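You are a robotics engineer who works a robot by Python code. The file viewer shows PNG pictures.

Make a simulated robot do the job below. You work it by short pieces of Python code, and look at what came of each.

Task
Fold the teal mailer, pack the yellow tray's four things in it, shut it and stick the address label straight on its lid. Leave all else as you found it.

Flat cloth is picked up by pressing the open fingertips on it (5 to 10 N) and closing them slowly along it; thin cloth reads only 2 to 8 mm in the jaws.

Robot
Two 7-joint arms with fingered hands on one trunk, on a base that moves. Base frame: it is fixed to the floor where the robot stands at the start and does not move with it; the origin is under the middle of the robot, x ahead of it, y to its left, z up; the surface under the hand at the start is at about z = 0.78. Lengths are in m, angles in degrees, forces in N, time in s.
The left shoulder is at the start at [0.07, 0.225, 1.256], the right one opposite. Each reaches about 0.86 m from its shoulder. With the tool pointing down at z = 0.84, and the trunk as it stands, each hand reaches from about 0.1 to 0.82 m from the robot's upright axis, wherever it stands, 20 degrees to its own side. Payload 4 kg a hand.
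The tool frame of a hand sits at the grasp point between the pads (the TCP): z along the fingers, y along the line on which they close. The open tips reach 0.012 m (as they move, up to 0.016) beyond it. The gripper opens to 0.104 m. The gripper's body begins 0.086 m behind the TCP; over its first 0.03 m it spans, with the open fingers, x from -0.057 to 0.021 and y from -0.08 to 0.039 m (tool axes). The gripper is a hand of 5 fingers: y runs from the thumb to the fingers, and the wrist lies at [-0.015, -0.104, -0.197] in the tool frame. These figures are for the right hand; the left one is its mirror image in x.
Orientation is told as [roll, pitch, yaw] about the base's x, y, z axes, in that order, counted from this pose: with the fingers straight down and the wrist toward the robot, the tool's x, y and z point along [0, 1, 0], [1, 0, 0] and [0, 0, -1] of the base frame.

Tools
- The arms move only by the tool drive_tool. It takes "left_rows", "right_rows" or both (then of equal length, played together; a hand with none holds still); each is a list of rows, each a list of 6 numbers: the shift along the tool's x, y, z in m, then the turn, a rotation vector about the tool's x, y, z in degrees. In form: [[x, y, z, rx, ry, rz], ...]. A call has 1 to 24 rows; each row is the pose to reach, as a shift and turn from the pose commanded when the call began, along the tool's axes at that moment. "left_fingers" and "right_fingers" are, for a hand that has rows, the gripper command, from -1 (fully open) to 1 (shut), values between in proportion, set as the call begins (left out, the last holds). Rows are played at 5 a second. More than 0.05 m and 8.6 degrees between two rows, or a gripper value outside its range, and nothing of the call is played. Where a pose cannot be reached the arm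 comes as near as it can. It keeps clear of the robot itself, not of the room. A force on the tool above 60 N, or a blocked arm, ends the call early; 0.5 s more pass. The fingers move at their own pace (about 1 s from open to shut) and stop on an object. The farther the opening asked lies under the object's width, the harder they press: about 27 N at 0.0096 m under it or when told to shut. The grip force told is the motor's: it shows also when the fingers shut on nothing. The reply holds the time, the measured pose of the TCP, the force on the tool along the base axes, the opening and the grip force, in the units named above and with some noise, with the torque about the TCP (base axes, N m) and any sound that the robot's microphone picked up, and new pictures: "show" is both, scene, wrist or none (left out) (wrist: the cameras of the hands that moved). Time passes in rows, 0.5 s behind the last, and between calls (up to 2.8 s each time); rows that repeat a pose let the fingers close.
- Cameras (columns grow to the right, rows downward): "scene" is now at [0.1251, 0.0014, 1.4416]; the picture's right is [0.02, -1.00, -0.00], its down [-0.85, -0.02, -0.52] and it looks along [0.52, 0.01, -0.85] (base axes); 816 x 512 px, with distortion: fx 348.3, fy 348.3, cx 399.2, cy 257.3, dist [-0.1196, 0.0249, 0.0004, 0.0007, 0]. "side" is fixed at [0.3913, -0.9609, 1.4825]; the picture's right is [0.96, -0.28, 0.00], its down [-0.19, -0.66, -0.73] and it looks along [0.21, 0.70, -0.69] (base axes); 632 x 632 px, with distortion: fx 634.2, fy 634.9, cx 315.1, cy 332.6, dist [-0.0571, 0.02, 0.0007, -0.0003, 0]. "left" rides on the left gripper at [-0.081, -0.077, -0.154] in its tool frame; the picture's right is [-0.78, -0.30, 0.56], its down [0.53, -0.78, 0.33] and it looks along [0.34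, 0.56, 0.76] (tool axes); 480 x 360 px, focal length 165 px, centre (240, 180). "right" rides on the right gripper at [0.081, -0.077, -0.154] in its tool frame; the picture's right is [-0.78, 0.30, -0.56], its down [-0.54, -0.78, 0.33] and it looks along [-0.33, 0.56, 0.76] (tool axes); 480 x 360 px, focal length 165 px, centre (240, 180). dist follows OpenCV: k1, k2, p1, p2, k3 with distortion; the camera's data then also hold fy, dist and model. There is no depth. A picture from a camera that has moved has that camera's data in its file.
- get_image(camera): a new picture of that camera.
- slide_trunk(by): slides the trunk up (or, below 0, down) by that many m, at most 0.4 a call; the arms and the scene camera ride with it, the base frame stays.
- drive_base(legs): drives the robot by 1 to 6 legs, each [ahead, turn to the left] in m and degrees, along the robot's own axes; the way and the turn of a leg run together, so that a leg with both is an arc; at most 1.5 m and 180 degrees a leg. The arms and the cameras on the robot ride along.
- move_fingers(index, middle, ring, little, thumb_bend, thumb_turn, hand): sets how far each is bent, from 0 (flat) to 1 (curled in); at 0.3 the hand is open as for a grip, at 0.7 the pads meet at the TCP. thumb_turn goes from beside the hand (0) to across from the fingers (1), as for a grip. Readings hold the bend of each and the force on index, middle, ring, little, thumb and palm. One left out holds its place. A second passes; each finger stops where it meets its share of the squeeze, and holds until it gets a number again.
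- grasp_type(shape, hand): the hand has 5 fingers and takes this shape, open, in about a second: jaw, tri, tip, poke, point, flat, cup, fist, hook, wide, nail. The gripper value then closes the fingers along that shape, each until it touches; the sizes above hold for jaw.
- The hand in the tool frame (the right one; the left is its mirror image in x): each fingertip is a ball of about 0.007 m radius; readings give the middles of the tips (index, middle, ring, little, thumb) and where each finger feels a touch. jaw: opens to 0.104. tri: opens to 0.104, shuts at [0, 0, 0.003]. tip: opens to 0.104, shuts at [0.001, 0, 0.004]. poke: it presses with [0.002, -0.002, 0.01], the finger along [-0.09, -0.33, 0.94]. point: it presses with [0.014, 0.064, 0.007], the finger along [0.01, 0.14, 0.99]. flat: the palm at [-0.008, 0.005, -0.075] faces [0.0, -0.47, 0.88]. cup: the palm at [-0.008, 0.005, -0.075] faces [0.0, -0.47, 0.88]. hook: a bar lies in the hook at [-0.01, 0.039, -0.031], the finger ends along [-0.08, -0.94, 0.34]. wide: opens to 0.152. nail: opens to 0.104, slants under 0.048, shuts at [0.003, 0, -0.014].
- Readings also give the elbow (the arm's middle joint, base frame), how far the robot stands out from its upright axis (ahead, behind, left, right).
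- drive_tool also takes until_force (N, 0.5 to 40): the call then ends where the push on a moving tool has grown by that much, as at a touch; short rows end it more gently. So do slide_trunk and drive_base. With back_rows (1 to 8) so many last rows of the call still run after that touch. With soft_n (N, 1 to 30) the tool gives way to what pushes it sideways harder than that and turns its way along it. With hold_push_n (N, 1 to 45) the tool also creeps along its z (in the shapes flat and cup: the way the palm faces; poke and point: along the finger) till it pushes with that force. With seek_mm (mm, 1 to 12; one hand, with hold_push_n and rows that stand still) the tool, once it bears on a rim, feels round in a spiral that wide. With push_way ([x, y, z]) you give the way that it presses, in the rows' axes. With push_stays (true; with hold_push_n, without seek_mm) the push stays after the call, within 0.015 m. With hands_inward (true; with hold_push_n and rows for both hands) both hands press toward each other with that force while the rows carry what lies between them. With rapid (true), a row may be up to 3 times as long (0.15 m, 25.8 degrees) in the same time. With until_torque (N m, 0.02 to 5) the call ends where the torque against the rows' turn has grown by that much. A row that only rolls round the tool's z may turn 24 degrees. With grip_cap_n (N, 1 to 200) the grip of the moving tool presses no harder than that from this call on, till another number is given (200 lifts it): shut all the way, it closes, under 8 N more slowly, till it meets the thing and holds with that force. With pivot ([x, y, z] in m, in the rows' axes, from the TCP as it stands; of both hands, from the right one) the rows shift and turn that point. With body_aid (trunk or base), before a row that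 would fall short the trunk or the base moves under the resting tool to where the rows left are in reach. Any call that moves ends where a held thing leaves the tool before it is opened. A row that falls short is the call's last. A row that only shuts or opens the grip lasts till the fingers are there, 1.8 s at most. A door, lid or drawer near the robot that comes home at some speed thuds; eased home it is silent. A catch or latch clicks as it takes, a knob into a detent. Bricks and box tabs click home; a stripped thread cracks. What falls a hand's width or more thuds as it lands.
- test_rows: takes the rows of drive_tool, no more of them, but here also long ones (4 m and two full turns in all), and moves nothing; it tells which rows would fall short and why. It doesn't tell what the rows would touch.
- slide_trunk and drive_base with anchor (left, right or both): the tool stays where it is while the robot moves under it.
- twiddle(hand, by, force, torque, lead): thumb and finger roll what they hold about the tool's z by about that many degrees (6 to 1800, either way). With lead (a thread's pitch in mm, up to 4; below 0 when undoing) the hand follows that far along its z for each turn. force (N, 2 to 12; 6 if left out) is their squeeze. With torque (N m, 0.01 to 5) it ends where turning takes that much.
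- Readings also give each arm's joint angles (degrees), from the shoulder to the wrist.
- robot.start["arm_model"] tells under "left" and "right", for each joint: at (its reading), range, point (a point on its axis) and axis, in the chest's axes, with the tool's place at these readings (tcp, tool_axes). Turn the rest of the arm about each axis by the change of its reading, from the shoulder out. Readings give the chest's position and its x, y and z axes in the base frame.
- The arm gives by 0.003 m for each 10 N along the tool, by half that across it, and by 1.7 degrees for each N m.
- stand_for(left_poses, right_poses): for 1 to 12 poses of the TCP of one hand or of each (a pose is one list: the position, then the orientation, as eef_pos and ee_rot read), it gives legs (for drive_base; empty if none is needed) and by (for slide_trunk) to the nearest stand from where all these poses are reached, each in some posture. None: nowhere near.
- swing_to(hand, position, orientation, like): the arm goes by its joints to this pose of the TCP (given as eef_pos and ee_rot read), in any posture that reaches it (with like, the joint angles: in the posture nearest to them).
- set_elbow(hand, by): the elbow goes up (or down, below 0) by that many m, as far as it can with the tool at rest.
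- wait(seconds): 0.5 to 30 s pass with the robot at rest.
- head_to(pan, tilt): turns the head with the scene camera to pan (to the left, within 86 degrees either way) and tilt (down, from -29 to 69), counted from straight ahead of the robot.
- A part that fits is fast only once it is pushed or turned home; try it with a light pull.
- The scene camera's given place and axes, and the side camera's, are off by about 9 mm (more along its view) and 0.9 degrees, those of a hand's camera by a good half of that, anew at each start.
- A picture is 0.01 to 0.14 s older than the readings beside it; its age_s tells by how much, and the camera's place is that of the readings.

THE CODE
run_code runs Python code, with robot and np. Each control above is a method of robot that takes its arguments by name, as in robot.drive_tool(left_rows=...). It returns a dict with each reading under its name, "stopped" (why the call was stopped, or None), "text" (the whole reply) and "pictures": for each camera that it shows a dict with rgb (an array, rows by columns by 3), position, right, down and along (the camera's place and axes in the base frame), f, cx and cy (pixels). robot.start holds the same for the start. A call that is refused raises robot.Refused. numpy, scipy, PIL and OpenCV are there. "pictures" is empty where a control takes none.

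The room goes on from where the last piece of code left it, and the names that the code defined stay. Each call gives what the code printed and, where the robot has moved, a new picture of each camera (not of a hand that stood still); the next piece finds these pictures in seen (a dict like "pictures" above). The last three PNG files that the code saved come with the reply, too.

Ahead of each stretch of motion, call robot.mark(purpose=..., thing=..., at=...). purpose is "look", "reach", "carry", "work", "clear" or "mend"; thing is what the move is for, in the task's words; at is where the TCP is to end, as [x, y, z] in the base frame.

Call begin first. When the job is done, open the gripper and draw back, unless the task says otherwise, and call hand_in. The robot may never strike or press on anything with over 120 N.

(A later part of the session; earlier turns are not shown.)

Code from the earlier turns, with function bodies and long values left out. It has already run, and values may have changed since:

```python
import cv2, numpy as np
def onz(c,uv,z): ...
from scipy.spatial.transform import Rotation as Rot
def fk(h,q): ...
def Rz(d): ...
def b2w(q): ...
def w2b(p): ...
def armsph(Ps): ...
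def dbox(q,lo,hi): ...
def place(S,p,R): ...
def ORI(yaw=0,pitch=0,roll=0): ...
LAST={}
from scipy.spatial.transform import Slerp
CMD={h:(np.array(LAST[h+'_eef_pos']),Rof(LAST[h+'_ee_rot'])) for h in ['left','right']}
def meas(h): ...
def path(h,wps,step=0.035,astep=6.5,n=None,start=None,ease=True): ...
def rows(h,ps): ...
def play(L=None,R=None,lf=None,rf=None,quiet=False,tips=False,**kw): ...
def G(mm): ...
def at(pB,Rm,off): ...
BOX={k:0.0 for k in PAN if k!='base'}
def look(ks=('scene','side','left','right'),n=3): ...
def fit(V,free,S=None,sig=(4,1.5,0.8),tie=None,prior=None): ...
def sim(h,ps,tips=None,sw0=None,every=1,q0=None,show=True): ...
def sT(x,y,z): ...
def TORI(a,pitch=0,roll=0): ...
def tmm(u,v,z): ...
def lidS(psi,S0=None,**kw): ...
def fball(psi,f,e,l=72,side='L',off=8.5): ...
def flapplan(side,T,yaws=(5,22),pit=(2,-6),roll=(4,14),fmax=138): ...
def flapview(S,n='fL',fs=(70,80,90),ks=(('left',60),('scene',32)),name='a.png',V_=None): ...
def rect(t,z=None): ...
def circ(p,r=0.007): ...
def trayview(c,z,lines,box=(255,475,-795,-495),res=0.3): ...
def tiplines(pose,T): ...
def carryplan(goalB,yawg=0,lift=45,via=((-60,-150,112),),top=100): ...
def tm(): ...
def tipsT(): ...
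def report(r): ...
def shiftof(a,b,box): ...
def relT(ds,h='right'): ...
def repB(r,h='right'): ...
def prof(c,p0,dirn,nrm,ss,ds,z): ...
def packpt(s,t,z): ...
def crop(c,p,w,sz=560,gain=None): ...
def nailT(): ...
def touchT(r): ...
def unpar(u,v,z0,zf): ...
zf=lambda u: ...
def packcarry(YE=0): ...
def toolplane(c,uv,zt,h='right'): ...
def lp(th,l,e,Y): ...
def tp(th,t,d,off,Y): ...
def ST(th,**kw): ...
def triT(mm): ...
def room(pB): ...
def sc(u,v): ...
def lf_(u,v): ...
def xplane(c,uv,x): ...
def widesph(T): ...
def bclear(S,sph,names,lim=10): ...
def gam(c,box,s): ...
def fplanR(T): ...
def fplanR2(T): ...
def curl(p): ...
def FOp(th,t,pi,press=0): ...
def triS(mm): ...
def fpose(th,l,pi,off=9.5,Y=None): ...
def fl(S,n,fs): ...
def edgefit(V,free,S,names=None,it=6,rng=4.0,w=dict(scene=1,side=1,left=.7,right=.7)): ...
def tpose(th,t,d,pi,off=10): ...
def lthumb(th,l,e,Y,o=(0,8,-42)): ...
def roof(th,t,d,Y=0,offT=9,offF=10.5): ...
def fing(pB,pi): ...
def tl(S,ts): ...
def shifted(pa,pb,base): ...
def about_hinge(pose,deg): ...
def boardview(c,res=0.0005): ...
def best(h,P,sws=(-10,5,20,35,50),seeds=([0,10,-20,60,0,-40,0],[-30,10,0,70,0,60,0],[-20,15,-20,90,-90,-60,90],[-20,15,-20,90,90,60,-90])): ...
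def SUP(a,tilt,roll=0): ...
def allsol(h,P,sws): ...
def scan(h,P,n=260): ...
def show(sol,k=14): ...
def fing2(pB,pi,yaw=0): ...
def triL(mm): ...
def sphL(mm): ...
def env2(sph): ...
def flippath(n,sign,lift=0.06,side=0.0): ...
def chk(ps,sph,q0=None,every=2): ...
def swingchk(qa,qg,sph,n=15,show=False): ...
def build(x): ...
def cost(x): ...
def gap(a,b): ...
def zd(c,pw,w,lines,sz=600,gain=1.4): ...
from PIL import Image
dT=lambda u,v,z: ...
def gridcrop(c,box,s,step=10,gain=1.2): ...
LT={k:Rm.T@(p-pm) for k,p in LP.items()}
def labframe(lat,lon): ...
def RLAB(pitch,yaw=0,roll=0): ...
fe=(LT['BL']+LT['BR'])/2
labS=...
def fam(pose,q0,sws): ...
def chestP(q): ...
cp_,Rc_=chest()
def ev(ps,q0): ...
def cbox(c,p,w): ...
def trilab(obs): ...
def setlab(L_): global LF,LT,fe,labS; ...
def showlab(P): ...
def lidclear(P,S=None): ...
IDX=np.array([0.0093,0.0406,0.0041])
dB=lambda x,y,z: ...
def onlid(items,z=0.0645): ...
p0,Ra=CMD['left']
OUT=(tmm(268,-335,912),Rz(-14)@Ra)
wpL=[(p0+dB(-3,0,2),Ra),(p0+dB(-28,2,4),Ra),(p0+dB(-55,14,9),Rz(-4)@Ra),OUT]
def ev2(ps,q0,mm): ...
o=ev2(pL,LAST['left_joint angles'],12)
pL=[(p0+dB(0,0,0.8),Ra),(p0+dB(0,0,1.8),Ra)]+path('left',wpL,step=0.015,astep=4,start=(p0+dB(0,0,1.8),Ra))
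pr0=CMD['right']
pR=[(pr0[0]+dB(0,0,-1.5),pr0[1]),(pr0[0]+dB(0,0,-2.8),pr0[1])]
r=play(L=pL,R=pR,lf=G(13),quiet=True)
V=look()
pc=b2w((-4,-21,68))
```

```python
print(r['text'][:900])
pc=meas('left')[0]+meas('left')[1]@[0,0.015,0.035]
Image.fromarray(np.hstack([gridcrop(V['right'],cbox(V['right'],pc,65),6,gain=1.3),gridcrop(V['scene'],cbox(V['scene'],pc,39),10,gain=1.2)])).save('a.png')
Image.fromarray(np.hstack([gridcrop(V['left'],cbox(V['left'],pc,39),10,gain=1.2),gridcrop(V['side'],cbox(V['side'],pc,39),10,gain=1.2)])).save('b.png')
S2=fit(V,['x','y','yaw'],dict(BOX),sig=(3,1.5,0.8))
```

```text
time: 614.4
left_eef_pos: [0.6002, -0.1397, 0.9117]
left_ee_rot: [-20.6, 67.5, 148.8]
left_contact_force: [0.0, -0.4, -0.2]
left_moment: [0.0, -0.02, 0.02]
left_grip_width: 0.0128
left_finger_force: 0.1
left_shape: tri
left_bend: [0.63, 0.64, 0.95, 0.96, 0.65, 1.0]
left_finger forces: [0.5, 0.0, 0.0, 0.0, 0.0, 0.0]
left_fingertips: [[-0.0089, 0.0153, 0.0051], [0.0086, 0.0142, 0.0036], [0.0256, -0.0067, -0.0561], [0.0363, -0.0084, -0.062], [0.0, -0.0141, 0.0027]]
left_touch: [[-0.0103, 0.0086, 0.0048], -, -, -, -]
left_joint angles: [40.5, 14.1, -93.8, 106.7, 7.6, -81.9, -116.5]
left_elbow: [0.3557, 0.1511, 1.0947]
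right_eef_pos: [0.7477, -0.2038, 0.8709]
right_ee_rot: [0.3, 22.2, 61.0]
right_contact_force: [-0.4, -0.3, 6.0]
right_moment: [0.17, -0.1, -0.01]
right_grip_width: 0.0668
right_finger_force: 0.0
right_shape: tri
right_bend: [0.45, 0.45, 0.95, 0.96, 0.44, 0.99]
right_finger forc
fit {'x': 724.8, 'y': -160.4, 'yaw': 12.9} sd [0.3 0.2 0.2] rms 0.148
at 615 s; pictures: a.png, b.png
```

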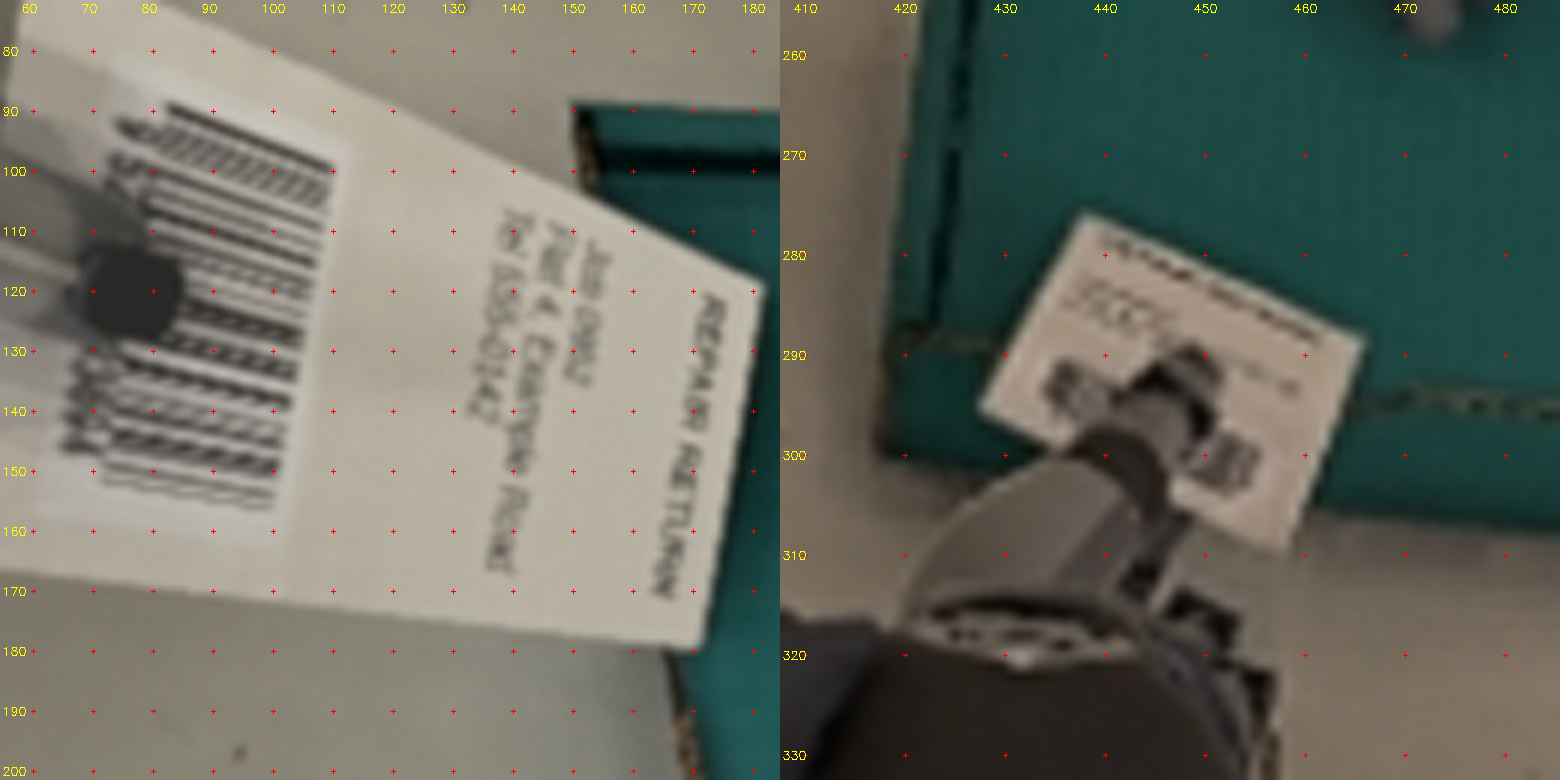

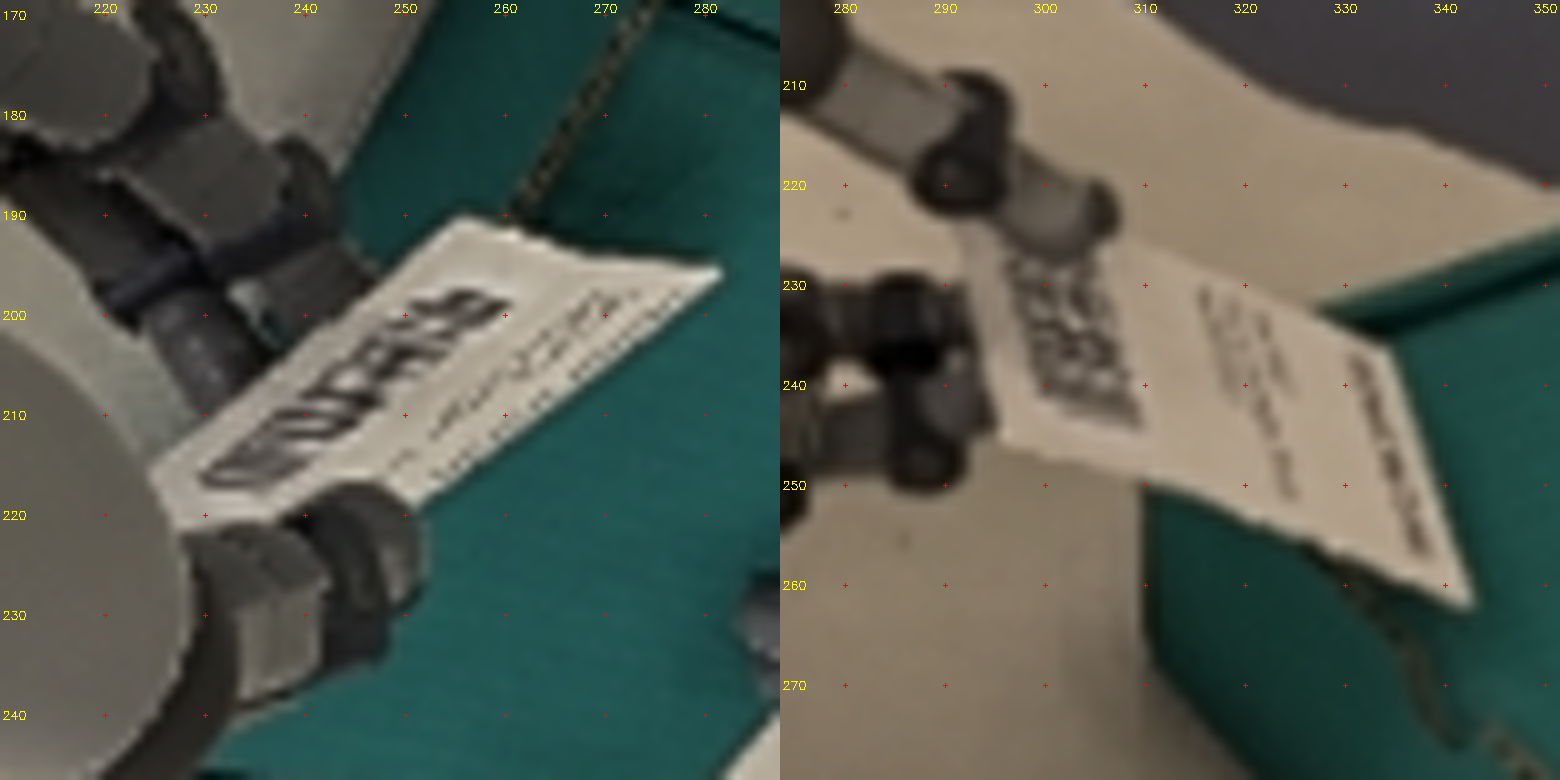

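```python
obs={'BL':[('right',(182.2,118.6)),('scene',(438.0,275.6)),('left',(282.0,195.5)),('side',(334.5,236.0))],
'BR':[('right',(171.6,179.8)),('scene',(466.1,288.4)),('side',(343.0,262.8))],
'FR':[('side',(295.5,245.3)),('scene',(458.0,309.8))],
'FL':[('scene',(427.0,295.3)),('left',(255.7,189.8))]}
LP,LT5=trilab(obs)
Image.fromarray(np.clip(V['right']['rgb']*1.3,0,255).astype(np.uint8)).resize((1440,1080),Image.LANCZOS).save('a.png')
```

```text
BL B [-35.3  62.9  82.9] [[-1.2, -0.1], [0.0, -0.0], [1.0, 0.3], [0.1, 0.5]] tool [-39.7  26.9  81.7]
BR B [-56.   -0.4  76.7] [[-0.8, -0.5], [0.1, 0.0], [0.5, 0.0]] tool [26.7 21.6 88. ]
FR B [-131.5   20.4  125.8] [[0.4, -0.2], [-0.1, 0.3]] tool [32.7  2.5 -2.2]
FL B [-108.9   82.7  127.4] [[0.0, 0.5], [0.8, 0.3]] tool [-32.9  11.4  -4.8]
at 615 s; pictures: a.png
```

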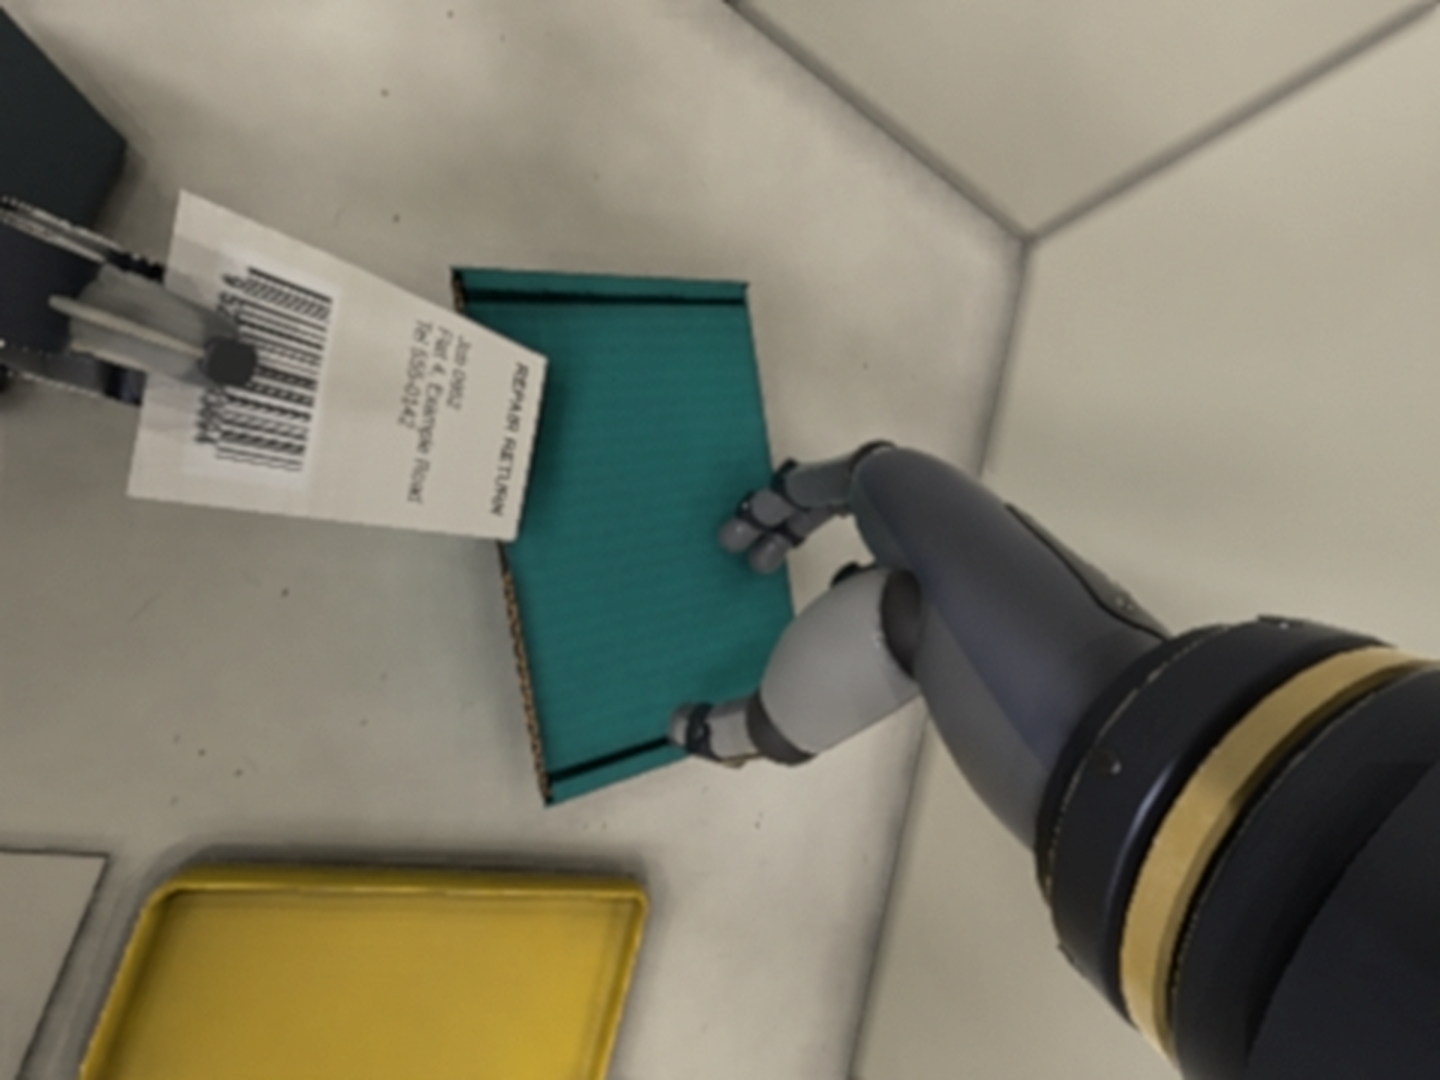

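```python
setlab(LT5); CT=np.array([-0.0103,0.0086,0.0048])
def camS(h,P): return np.array([[*(P[0]+P[1]@[(-1 if h=='left' else 1)*0.081,-0.077,-0.154]),0.03]])
def fullS(h,P,mm,q): return np.vstack([place(sphL(mm) if h=='left' else triS(mm),*P),camS(h,P),armsph(fk(h,q)[2]@Rc_.T+cp_)])
for pit in (33,37,41,45):
    R_=RLAB(pit,0,0); tz=np.degrees(np.arcsin(-R_[2,2]))
    H_=(b2w((48,-19.5,72))-R_@fe,R_); cB=w2b(H_[0]+R_@CT)
    for hC in (16,19):
        P=(b2w((-27,cB[1],63.5+hC))-R_@CT,R_)
        pp=path('left',[H_,P],step=0.02); o=sim('left',pp,triL(13),show=False)[-1]; S=armsph(chestP(o[1]))
        tor=int((dbox(S[3:,:3],[-0.14,-0.13,-0.22],[0.14,0.13,0.05])-S[3:,3]).min()*1000)
        gs=[]
        for yaw,pr in ((48,22),(48,32),(65,22),(65,32),(30,30)):
            Rr=ORI(yaw,pr,0); Q=at((6,-8,72),Rr,IDX); oq=sim('right',path('right',[Q]),triT(67),show=False)[-1]
            gs.append(gap(fullS('left',P,13,o[1]),fullS('right',Q,67,oq[1])))
        print(pit,'tool %.0f'%tz,'hoverC',np.round(cB),'hC',hC,lidclear(P,sphL(13)),'e%.3f'%o[0],np.round(o[1]).astype(int).tolist(),'sw%d'%o[2],'board',o[3]['board'],o[4]['board'],'torso',tor,'gaps',gs)
```

```text
33 tool 22 hoverC [-20. -11. 117.] hC 16 (np.float64(-3.6), [-64.0, -26.0, 69.0]) e0.000 [40, -8, -86, 69, 9, -75, -109] sw48 board 49 49 torso 9 gaps [21, 22, 15, 22, 4]
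33 tool 22 hoverC [-20. -11. 117.] hC 19 (np.float64(-0.6), [-64.0, -26.0, 72.0]) e0.000 [40, -8, -86, 70, 9, -75, -109] sw48 board 49 49 torso 10 gaps [20, 21, 14, 23, 2]
37 tool 26 hoverC [-16. -11. 122.] hC 16 (np.float64(-1.8), [-49.0, -27.0, 70.0]) e0.000 [41, -9, -85, 68, 14, -76, -111] sw48 board 60 60 torso 9 gaps [9, 22, 2, 23, 1]
37 tool 26 hoverC [-16. -11. 122.] hC 19 (np.float64(1.2), [-49.0, -27.0, 73.0]) e0.000 [41, -9, -85, 69, 14, -76, -111] sw48 board 60 60 torso 10 gaps [8, 20, 1, 23, 0]
41 tool 30 hoverC [-13. -11. 126.] hC 16 (np.float64(-0.2), [-50.0, -27.0, 72.0]) e0.000 [42, -9, -83, 67, 19, -77, -114] sw48 board 73 73 torso 9 gaps [-2, 11, -10, 13, -1]
41 tool 30 hoverC [-13. -11. 126.] hC 19 (np.float64(2.8), [-50.0, -27.0, 75.0]) e0.000 [42, -9, -83, 68, 19, -77, -114] sw48 board 73 73 torso 9 gaps [-2, 10, -11, 13, -2]
45 tool 34 hoverC [ -9. -11. 130.] hC 16 (np.float64(1.4), [-50.0, -27.0, 73.0]) e0.000 [43, -10, -82, 65, 23, -78, -117] sw48 board 87 86 torso 8 gaps [-12, 1, -23, 2, -3]
45 tool 34 hoverC [ -9. -11. 130.] hC 19 (np.float64(4.4), [-50.0, -27.0, 76.0]) e0.000 [43, -10, -81, 66, 23, -78, -117] sw48 board 87 87 torso 9 gaps [-13, 0, -23, 2, -4]
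at 615 s; pictures: none, as the robot has not moved
```

```python
RPL=RLAB(37,0,0); HOV=(b2w((48,-19.5,73))-RPL@fe,RPL)
p0,Ra=CMD['left']
pL=path('left',[((p0+HOV[0])/2+[0,0,0.002],Slerp([0,1],Rot.from_matrix([Ra,RPL]))(0.5).as_matrix()),HOV],step=0.014,astep=2.5)
RPIN=ORI(55,32,0); WAIT=at((34,-12,116),RPIN,IDX)
pr0=CMD['right']; pR=path('right',[(pr0[0]+dB(0,0,14),pr0[1]),WAIT],n=7); pR=pR+[pR[-1]]*(len(pL)-len(pR))
o=ev2(pL,LAST['left_joint angles'],13); oq=sim('right',pR,triT(67),every=3)
print([(round(min(w2b(a[0]+a[1]@LT[k])[2] for k in ('BL','BR'))),gap(place(labS,*a),place(triS(67),*b)),gap(fullS('left',a,13,x[1]),fullS('right',b,67,y[1]))) for a,b,x,y in zip(pL,pR,o,oq)])
print(robot.test_rows(left_rows=rows('left',pL),right_rows=rows('right',pR))['text'])
```

```text
0 [-107   43  133] e0.000 [41, 13, -93, 105, 9, -82, -117] sw 56 wall 69 board 108 torso 66 hand ('disp', 55) lid (np.float64(62.1), [-104.0, 53.0, 119.0])
1 [-100   37  133] e0.000 [41, 11, -92, 103, 10, -82, -116] sw 55 wall 75 board 101 torso 62 hand ('disp', 61) lid (np.float64(58.4), [-97.0, 48.0, 120.0])
2 [-91  31 133] e0.000 [41, 9, -91, 100, 11, -83, -116] sw 55 wall 83 board 93 torso 57 hand ('disp', 69) lid (np.float64(54.9), [-89.0, 42.0, 120.0])
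3 [-82  24 134] e0.000 [41, 7, -90, 98, 12, -83, -116] sw 54 wall 92 board 85 torso 52 hand ('disp', 77) lid (np.float64(51.8), [-85.0, 37.0, 119.0])
4 [-71  17 134] e0.000 [42, 5, -88, 94, 13, -83, -115] sw 53 wall 103 board 79 torso 46 hand ('board', 79) lid (np.float64(48.7), [-81.0, 31.0, 117.0])
5 [-61   9 134] e0.000 [42, 2, -87, 91, 14, -83, -115] sw 52 wall 113 board 74 torso 40 hand ('board', 74) lid (np.float64(45.6), [-81.0, 7.0, 114.0])
6 [-51   2 134] e0.000 [42, 0, -86, 87, 14, -83, -114] sw 52 wall 124 board 72 torso 34 hand ('board', 72) lid (np.float64(43.1), [-71.0, -1.0, 114.0])
7 [-41  -5 133] e0.000 [43, -2, -85, 83, 15, -83, -114] sw 51 wall 134 board 72 torso 28 hand ('board', 72) lid (np.float64(42.3), [-62.0, -9.0, 114.0])
8 [-33 -11 133] e0.000 [43, -5, -84, 80, 15, -82, -114] sw 50 wall 144 board 74 torso 23 hand ('board', 73) lid (np.float64(42.1), [-53.0, -15.0, 114.0])
9 [-25 -17 133] e0.000 [43, -6, -83, 77, 16, -82, -113] sw 50 wall 153 board 76 torso 18 hand ('board', 76) lid (np.float64(41.8), [-46.0, -22.0, 114.0])
10 [-18 -22 132] e0.000 [44, -8, -82, 74, 16, -81, -113] sw 49 wall 162 board 80 torso 14 hand ('board', 80) lid (np.float64(41.5), [-39.0, -27.0, 113.0])
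   0 [ 15. -46.  98.] e0.000 q [55, 35, -78, 80, 63, -61, 3] sw79 arm ('board', 143) hand ('back', 136)
   3 [ 17. -45. 125.] e0.000 q [59, 33, -79, 79, 66, -69, 0] sw79 arm ('back', 151) hand ('back', 136)
   6 [ 23. -44. 141.] e0.000 q [62, 30, -80, 75, 68, -75, -4] sw79 arm ('back', 143) hand ('back', 134)
   9 [ 23. -44. 141.] e0.000 q [62, 30, -80, 75, 68, -75, -4] sw79 arm ('back', 143) hand ('back', 134)
   10 [ 23. -44. 141.] e0.000 q [62, 30, -80, 75, 68, -75, -4] sw79 arm ('back', 143) hand ('back', 134)
[(77, 69, 94), (77, 60, 91), (77, 52, 91), (77, 45, 91), (77, 40, 87), (76, 36, 78), (76, 34, 68), (75, 28, 58), (74, 24, 50), (73, 21, 43), (72, 18, 36)]
every row is in reach
left fingertips at the last pose, as now bent (base frame): [[0.708, -0.177, 0.898], [0.71, -0.194, 0.898], [0.668, -0.217, 0.943], [0.664, -0.229, 0.946], [0.72, -0.185, 0.924]]
right fingertips at the last pose, as now bent (base frame): [[0.758, -0.168, 0.897], [0.775, -0.175, 0.897], [0.786, -0.189, 0.973], [0.797, -0.191, 0.978], [0.74, -0.234, 0.941]]
at 615 s; pictures: scene, side
```

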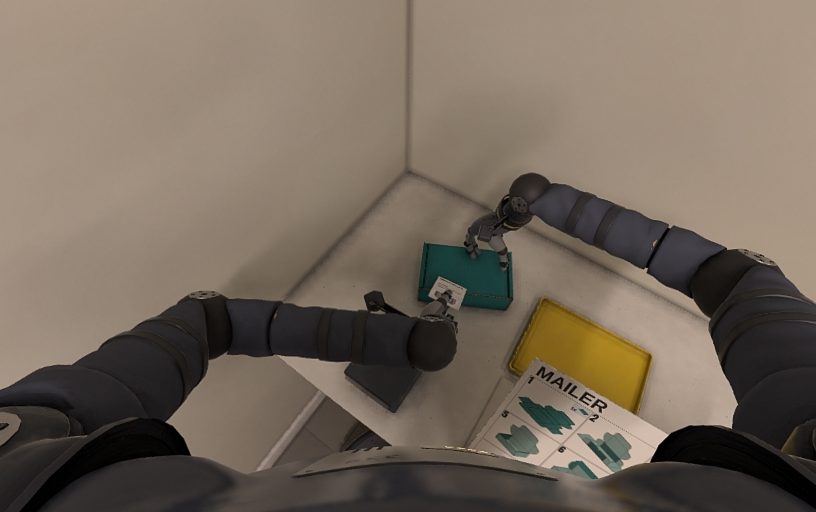

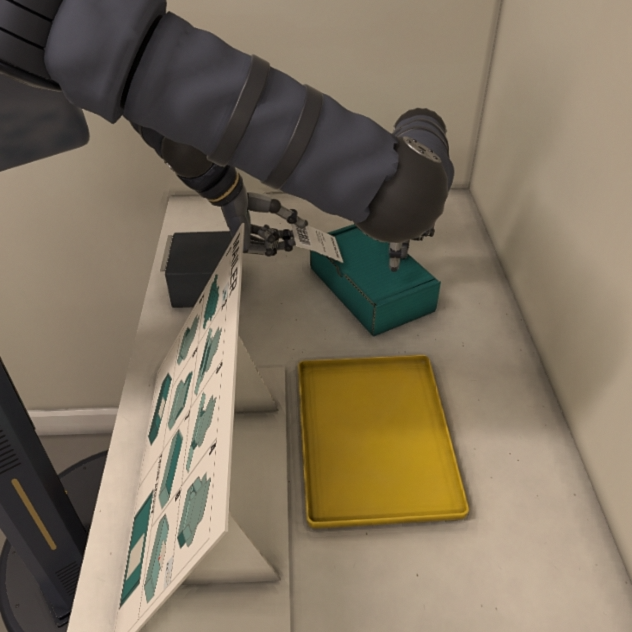

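```python
HOV=(b2w((48,-19.5,75))-RPL@fe,RPL)
pL=path('left',[((p0+HOV[0])/2+[0,0,0.003],Slerp([0,1],Rot.from_matrix([Ra,RPL]))(0.5).as_matrix()),HOV],step=0.013,astep=2.5)
pR=path('right',[(pr0[0]+dB(0,0,14),pr0[1]),WAIT],n=7)
robot.mark(purpose='mend',thing='address label',at=HOV[0].tolist())
r=play(L=pL,R=pR,quiet=True); print(r['stopped']); repB(r,'left'); repB(r,'right')
V=look()
showlab(meas('left'))
pc=meas('left')[0]+meas('left')[1]@[0,0.015,0.038]
def four(pc):
    Image.fromarray(np.hstack([gridcrop(V['right'],cbox(V['right'],pc,65),6,gain=1.3),gridcrop(V['scene'],cbox(V['scene'],pc,39),10,gain=1.2)])).save('a.png')
    Image.fromarray(np.hstack([gridcrop(V['left'],cbox(V['left'],pc,39),10,gain=1.2),gridcrop(V['side'],cbox(V['side'],pc,39),10,gain=1.2)])).save('b.png')
four(pc)
```

```text
None
t 618.0 stop None  [] 
  TCP B [-16.6 -19.3 134.7] ypr [167.5  63.6  -7.2] F [-0.51 -0.91  0.7 ] w 0.0133 grip 0.1 ff [0.6, 0.0, 0.0, 0.0, 0.0, 0.0] sw 54 ('board', 81) 
  tips B [[-17.8, -9.2, 118.0], [-20.4, -26.7, 119.9], [-8.0, -20.9, 146.1]] 
  touch [[-10.0, 9.8, 5.6], None, None, None, None]
t 618.0 stop None  [] 
  TCP B [ 22.5 -45.1 141.9] ypr [54.7 31.9  0.2] F [-0.17  0.14 -0.2 ] w 0.0667 grip 0.0 ff [0.0, 0.0, 0.2, 0.0, 0.0, 0.0] sw 79 ('back', 144) 
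  tips B [[33.8, -13.0, 116.6], [48.1, -24.5, 117.1], [1.4, -75.0, 161.4]] 
  touch []
{'BL': [49.1, 16.9, 76.8], 'BR': [49.9, -50.0, 75.1], 'FR': [-23.1, -51.4, 131.6], 'FL': [-22.3, 14.8, 128.5]} TCP [-16.6 -19.3 134.7]
at 619 s; pictures: scene, right, left, side, a.png, b.png
```

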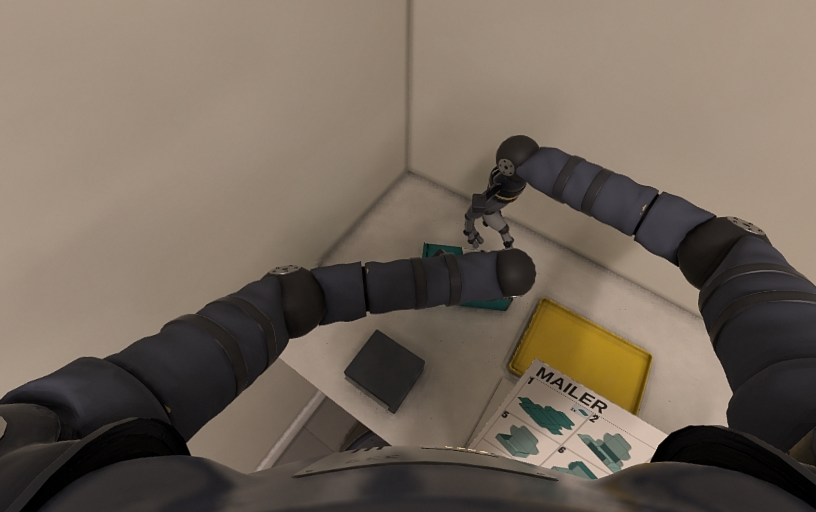

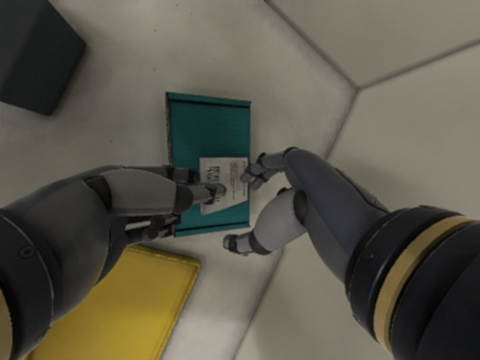

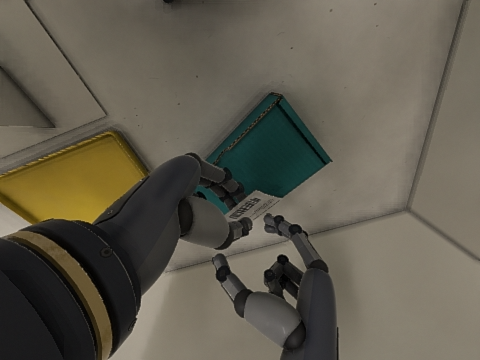

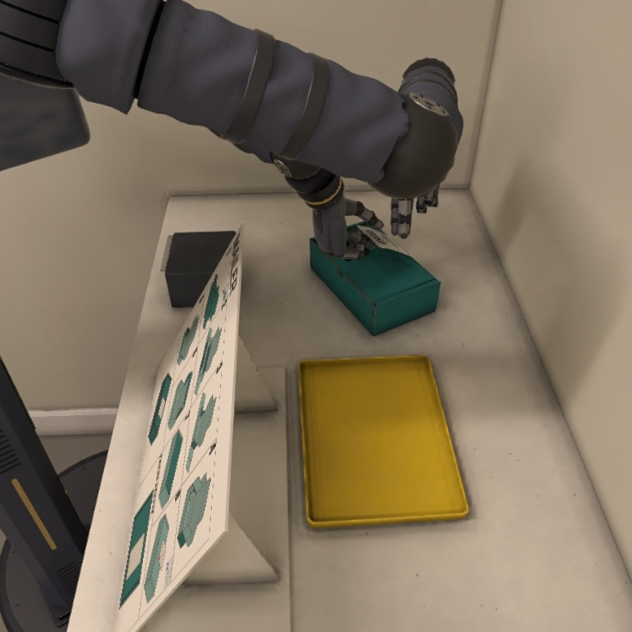

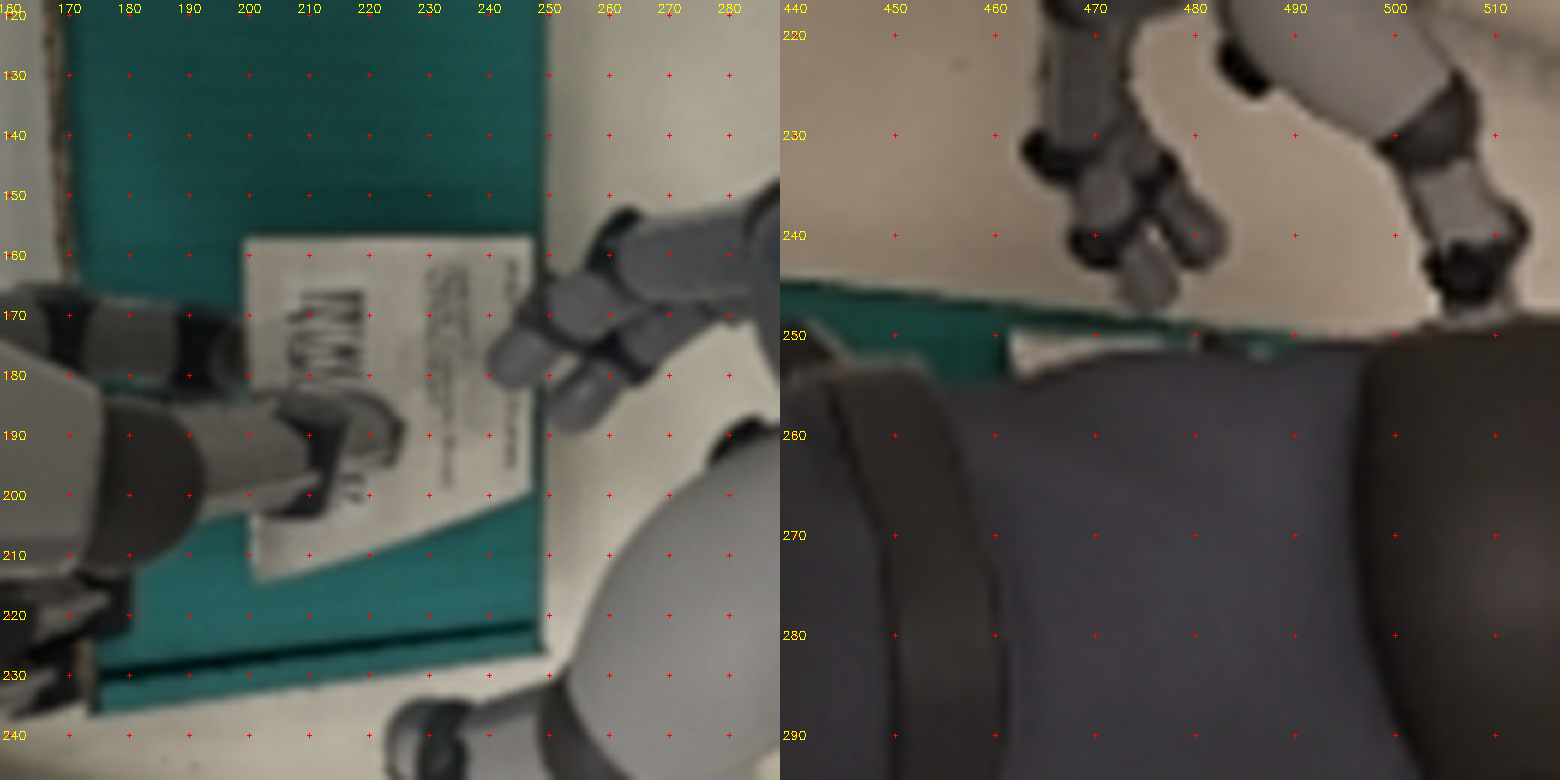

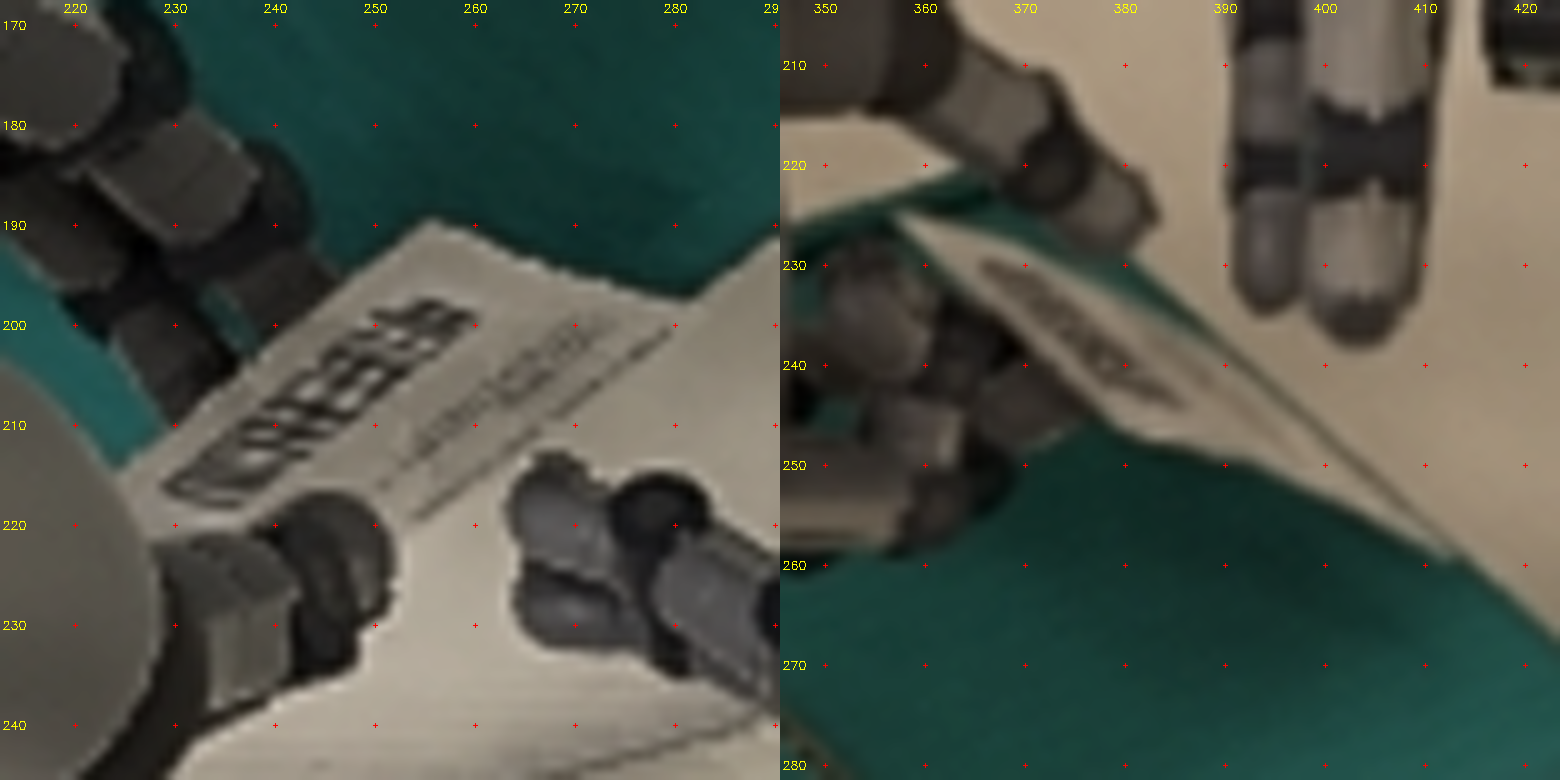

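```python
obs={'BL':[('right',(247.2,156.7)),('scene',(461.3,249.7)),('left',(284.5,198.2))],
'BR':[('right',(247.4,199.4)),('side',(413.0,259.7))],
'FR':[('right',(200.8,214.8)),('side',(379.0,247.0))],
'FL':[('right',(199.0,157.0)),('left',(255.6,189.3)),('side',(356.0,224.3))]}
LP,LT6=trilab(obs)
```

```text
BL B [51.2 14.  75.5] [[-1.4, 0.8], [0.1, -2.3], [-0.8, -1.9]] tool [-37.   26.9  84.4]
BR B [ 49.6 -51.   78.4] [[-2.0, -0.7], [1.9, -0.8]] tool [27.6 18.6 86.3]
FR B [-24.5 -51.9 129.2] [[-0.5, -0.2], [0.4, -0.1]] tool [33.5  5.2 -2.3]
FL B [-25.   14.2 132.1] [[-1.2, 0.6], [1.3, 0.1], [0.3, 0.1]] tool [-32.3   9.2  -8.7]
at 619 s; pictures: none, as the robot has not moved
```

```python
Ra=CMD['left'][1]; cNow=w2b(meas('left')[0]+meas('left')[1]@CT); cCmd=w2b(CMD['left'][0]+Ra@CT); print(cNow,cCmd)
off=cCmd-cNow; off[2]=0; off[0]=0; print(off)
Y=cNow[1]-0.5+off[1]
wpL=[(b2w(c)-Ra@CT,Ra) for c in ((-15.5,Y,111),(-21,Y,100),(-23.5,Y,90),(-23.5,Y,83))]
pL=path('left',wpL,step=0.0065); print(len(pL))
PRE=at((6,-11,90),RPIN,IDX)
pR=path('right',[at((27,-12,106),RPIN,IDX),PRE],n=len(pL)-1); pR=[CMD['right']]*2+pR
pL=pL+[pL[-1]]
o=ev2(pL,LAST['left_joint angles'],13); oq=sim('right',pR,triT(67),every=3)
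print([gap(fullS('left',a,13,x[1]),fullS('right',b,67,y[1])) for a,b,x,y in zip(pL,pR,o,oq)])
print([(np.round(w2b(a[0]+a[1]@CT)[[0,2]]).tolist(),np.round(w2b(b[0]+b[1]@IDX)[[0,2]]).tolist()) for a,b in zip(pL,pR)])
print(robot.test_rows(left_rows=rows('left',pL),right_rows=rows('right',pR))['text'])
```

```text
[-14.91866516  -8.60176808 125.45345311] [-16.20227644 -11.02605474 124.73379368]
[ 0.         -2.42428666  0.        ]
9
0 [-17 -22 130] e0.000 [46, -8, -86, 73, 20, -80, -110] sw 54 wall 155 board 79 torso 18 hand ('board', 79) lid (np.float64(39.4), [-38.0, -27.0, 111.0])
1 [-17 -22 126] e0.000 [46, -8, -86, 73, 19, -79, -110] sw 54 wall 156 board 78 torso 18 hand ('board', 78) lid (np.float64(35.0), [-38.0, -28.0, 107.0])
2 [-17 -22 121] e0.000 [46, -8, -86, 72, 19, -79, -110] sw 54 wall 158 board 76 torso 17 hand ('board', 76) lid (np.float64(30.2), [-38.0, -28.0, 102.0])
3 [-19 -22 116] e0.000 [45, -8, -87, 71, 19, -78, -110] sw 54 wall 159 board 73 torso 16 hand ('board', 73) lid (np.float64(25.2), [-40.0, -28.0, 97.0])
4 [-22 -22 111] e0.000 [45, -8, -87, 71, 18, -78, -109] sw 54 wall 160 board 69 torso 16 hand ('board', 69) lid (np.float64(20.1), [-43.0, -28.0, 92.0])
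5 [-24 -22 105] e0.000 [45, -8, -87, 71, 18, -77, -109] sw 54 wall 161 board 66 torso 15 hand ('board', 66) lid (np.float64(14.9), [-45.0, -28.0, 87.0])
6 [-25 -22 100] e0.000 [44, -8, -88, 70, 18, -77, -109] sw 54 wall 163 board 64 torso 14 hand ('board', 64) lid (np.float64(10.0), [-46.0, -28.0, 82.0])
7 [-25 -22  96] e0.000 [44, -9, -88, 69, 18, -76, -109] sw 54 wall 164 board 63 torso 13 hand ('board', 63) lid (np.float64(5.7), [-46.0, -28.0, 78.0])
8 [-25 -22  92] e0.000 [44, -9, -88, 69, 17, -75, -109] sw 54 wall 165 board 63 torso 13 hand ('board', 63) lid (np.float64(1.7), [-46.0, -28.0, 74.0])
9 [-25 -22  92] e0.000 [44, -9, -88, 69, 17, -75, -109] sw 54 wall 165 board 63 torso 13 hand ('board', 63) lid (np.float64(1.7), [-46.0, -28.0, 74.0])
   0 [ 23. -44. 141.] e0.000 q [62, 30, -79, 75, 68, -75, -4] sw78 arm ('back', 143) hand ('back', 134)
   3 [ 18. -44. 134.] e0.000 q [61, 30, -80, 75, 67, -74, -4] sw78 arm ('back', 147) hand ('back', 138)
   6 [  7. -43. 122.] e0.000 q [59, 31, -80, 77, 66, -73, -2] sw78 arm ('board', 153) hand ('back', 148)
   9 [ -5. -43. 115.] e0.000 q [58, 31, -81, 79, 65, -73, 0] sw79 arm ('board', 150) hand ('back', 159)
[36, 34, 31, 30, 29, 27, 24, 20, 16, 14]
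[([-16.0, 121.0], [34.0, 116.0]), ([-16.0, 116.0], [34.0, 116.0]), ([-15.0, 111.0], [32.0, 113.0]), ([-17.0, 106.0], [29.0, 109.0]), ([-20.0, 101.0], [26.0, 105.0]), ([-22.0, 96.0], [22.0, 101.0]), ([-23.0, 91.0], [18.0, 97.0]), ([-24.0, 87.0], [14.0, 94.0]), ([-24.0, 83.0], [10.0, 92.0]), ([-24.0, 83.0], [6.0, 90.0])]
every row is in reach
left fingertips at the last pose, as now bent (base frame): [[0.7, -0.178, 0.859], [0.703, -0.196, 0.859], [0.661, -0.22, 0.903], [0.657, -0.231, 0.906], [0.713, -0.187, 0.885]]
right fingertips at the last pose, as now bent (base frame): [[0.731, -0.172, 0.87], [0.747, -0.18, 0.871], [0.759, -0.194, 0.947], [0.77, -0.196, 0.952], [0.713, -0.24, 0.915]]
at 619 s; pictures: scene, side
```

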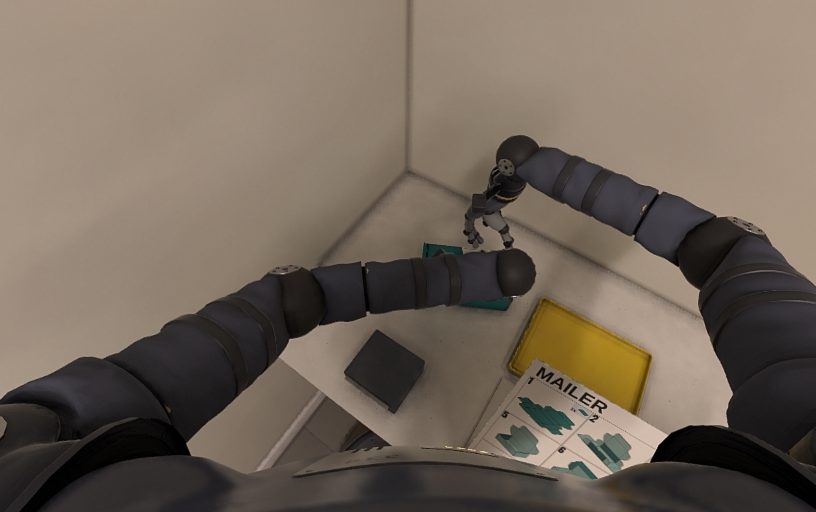

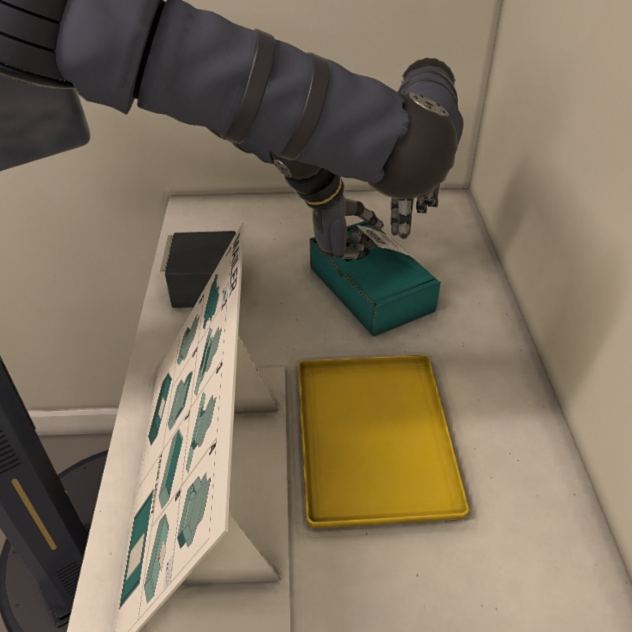

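```python
Y=-11.0
wpL=[(b2w(c)-Ra@CT,Ra) for c in ((-16,Y,111),(-21,Y,100),(-23.5,Y,90),(-23.5,Y,83.5))]
pL=path('left',wpL,step=0.0065)
PRE=at((9,-11,90),RPIN,IDX)
pR=path('right',[at((28,-12,106),RPIN,IDX),PRE],n=len(pL)-1); pR=[CMD['right']]*2+pR
robot.mark(purpose='carry',thing='address label',at=pL[-1][0].tolist())
r=play(L=pL,R=pR,quiet=True); print(r['stopped']); repB(r,'left'); repB(r,'right')
V=look(); pc=b2w((5,-20,72)); four(pc)
```

```text
None
t 620.9 stop None  [] 
  TCP B [-24.7 -20.8  96.1] ypr [167.6  63.4  -7.1] F [-0.56  1.15  3.  ] w 0.0126 grip 0.0 ff [0.5, 3.2, 0.0, 0.0, 0.1, 0.0] sw 54 ('board', 64) 
  tips B [[-27.5, -10.9, 82.3], [-27.1, -28.8, 83.0], [-16.1, -22.3, 107.5]] 
  touch [[-10.1, 8.6, 4.2], [9.0, 45.3, -21.3], None, None, None]
t 620.9 stop None  [] 
  TCP B [ -4.9 -44.6 116.6] ypr [54.6 32.   0. ] F [ 0.89  0.31 -0.4 ] w 0.0667 grip 0.0 ff [0.0, 0.1, 0.0, 0.0, 0.0, 0.0] sw 79 ('board', 150) 
  tips B [[6.4, -12.6, 91.3], [20.7, -24.1, 91.8], [-26.0, -74.5, 136.2]] 
  touch []
at 621 s; pictures: scene, right, left, side, a.png, b.png
```

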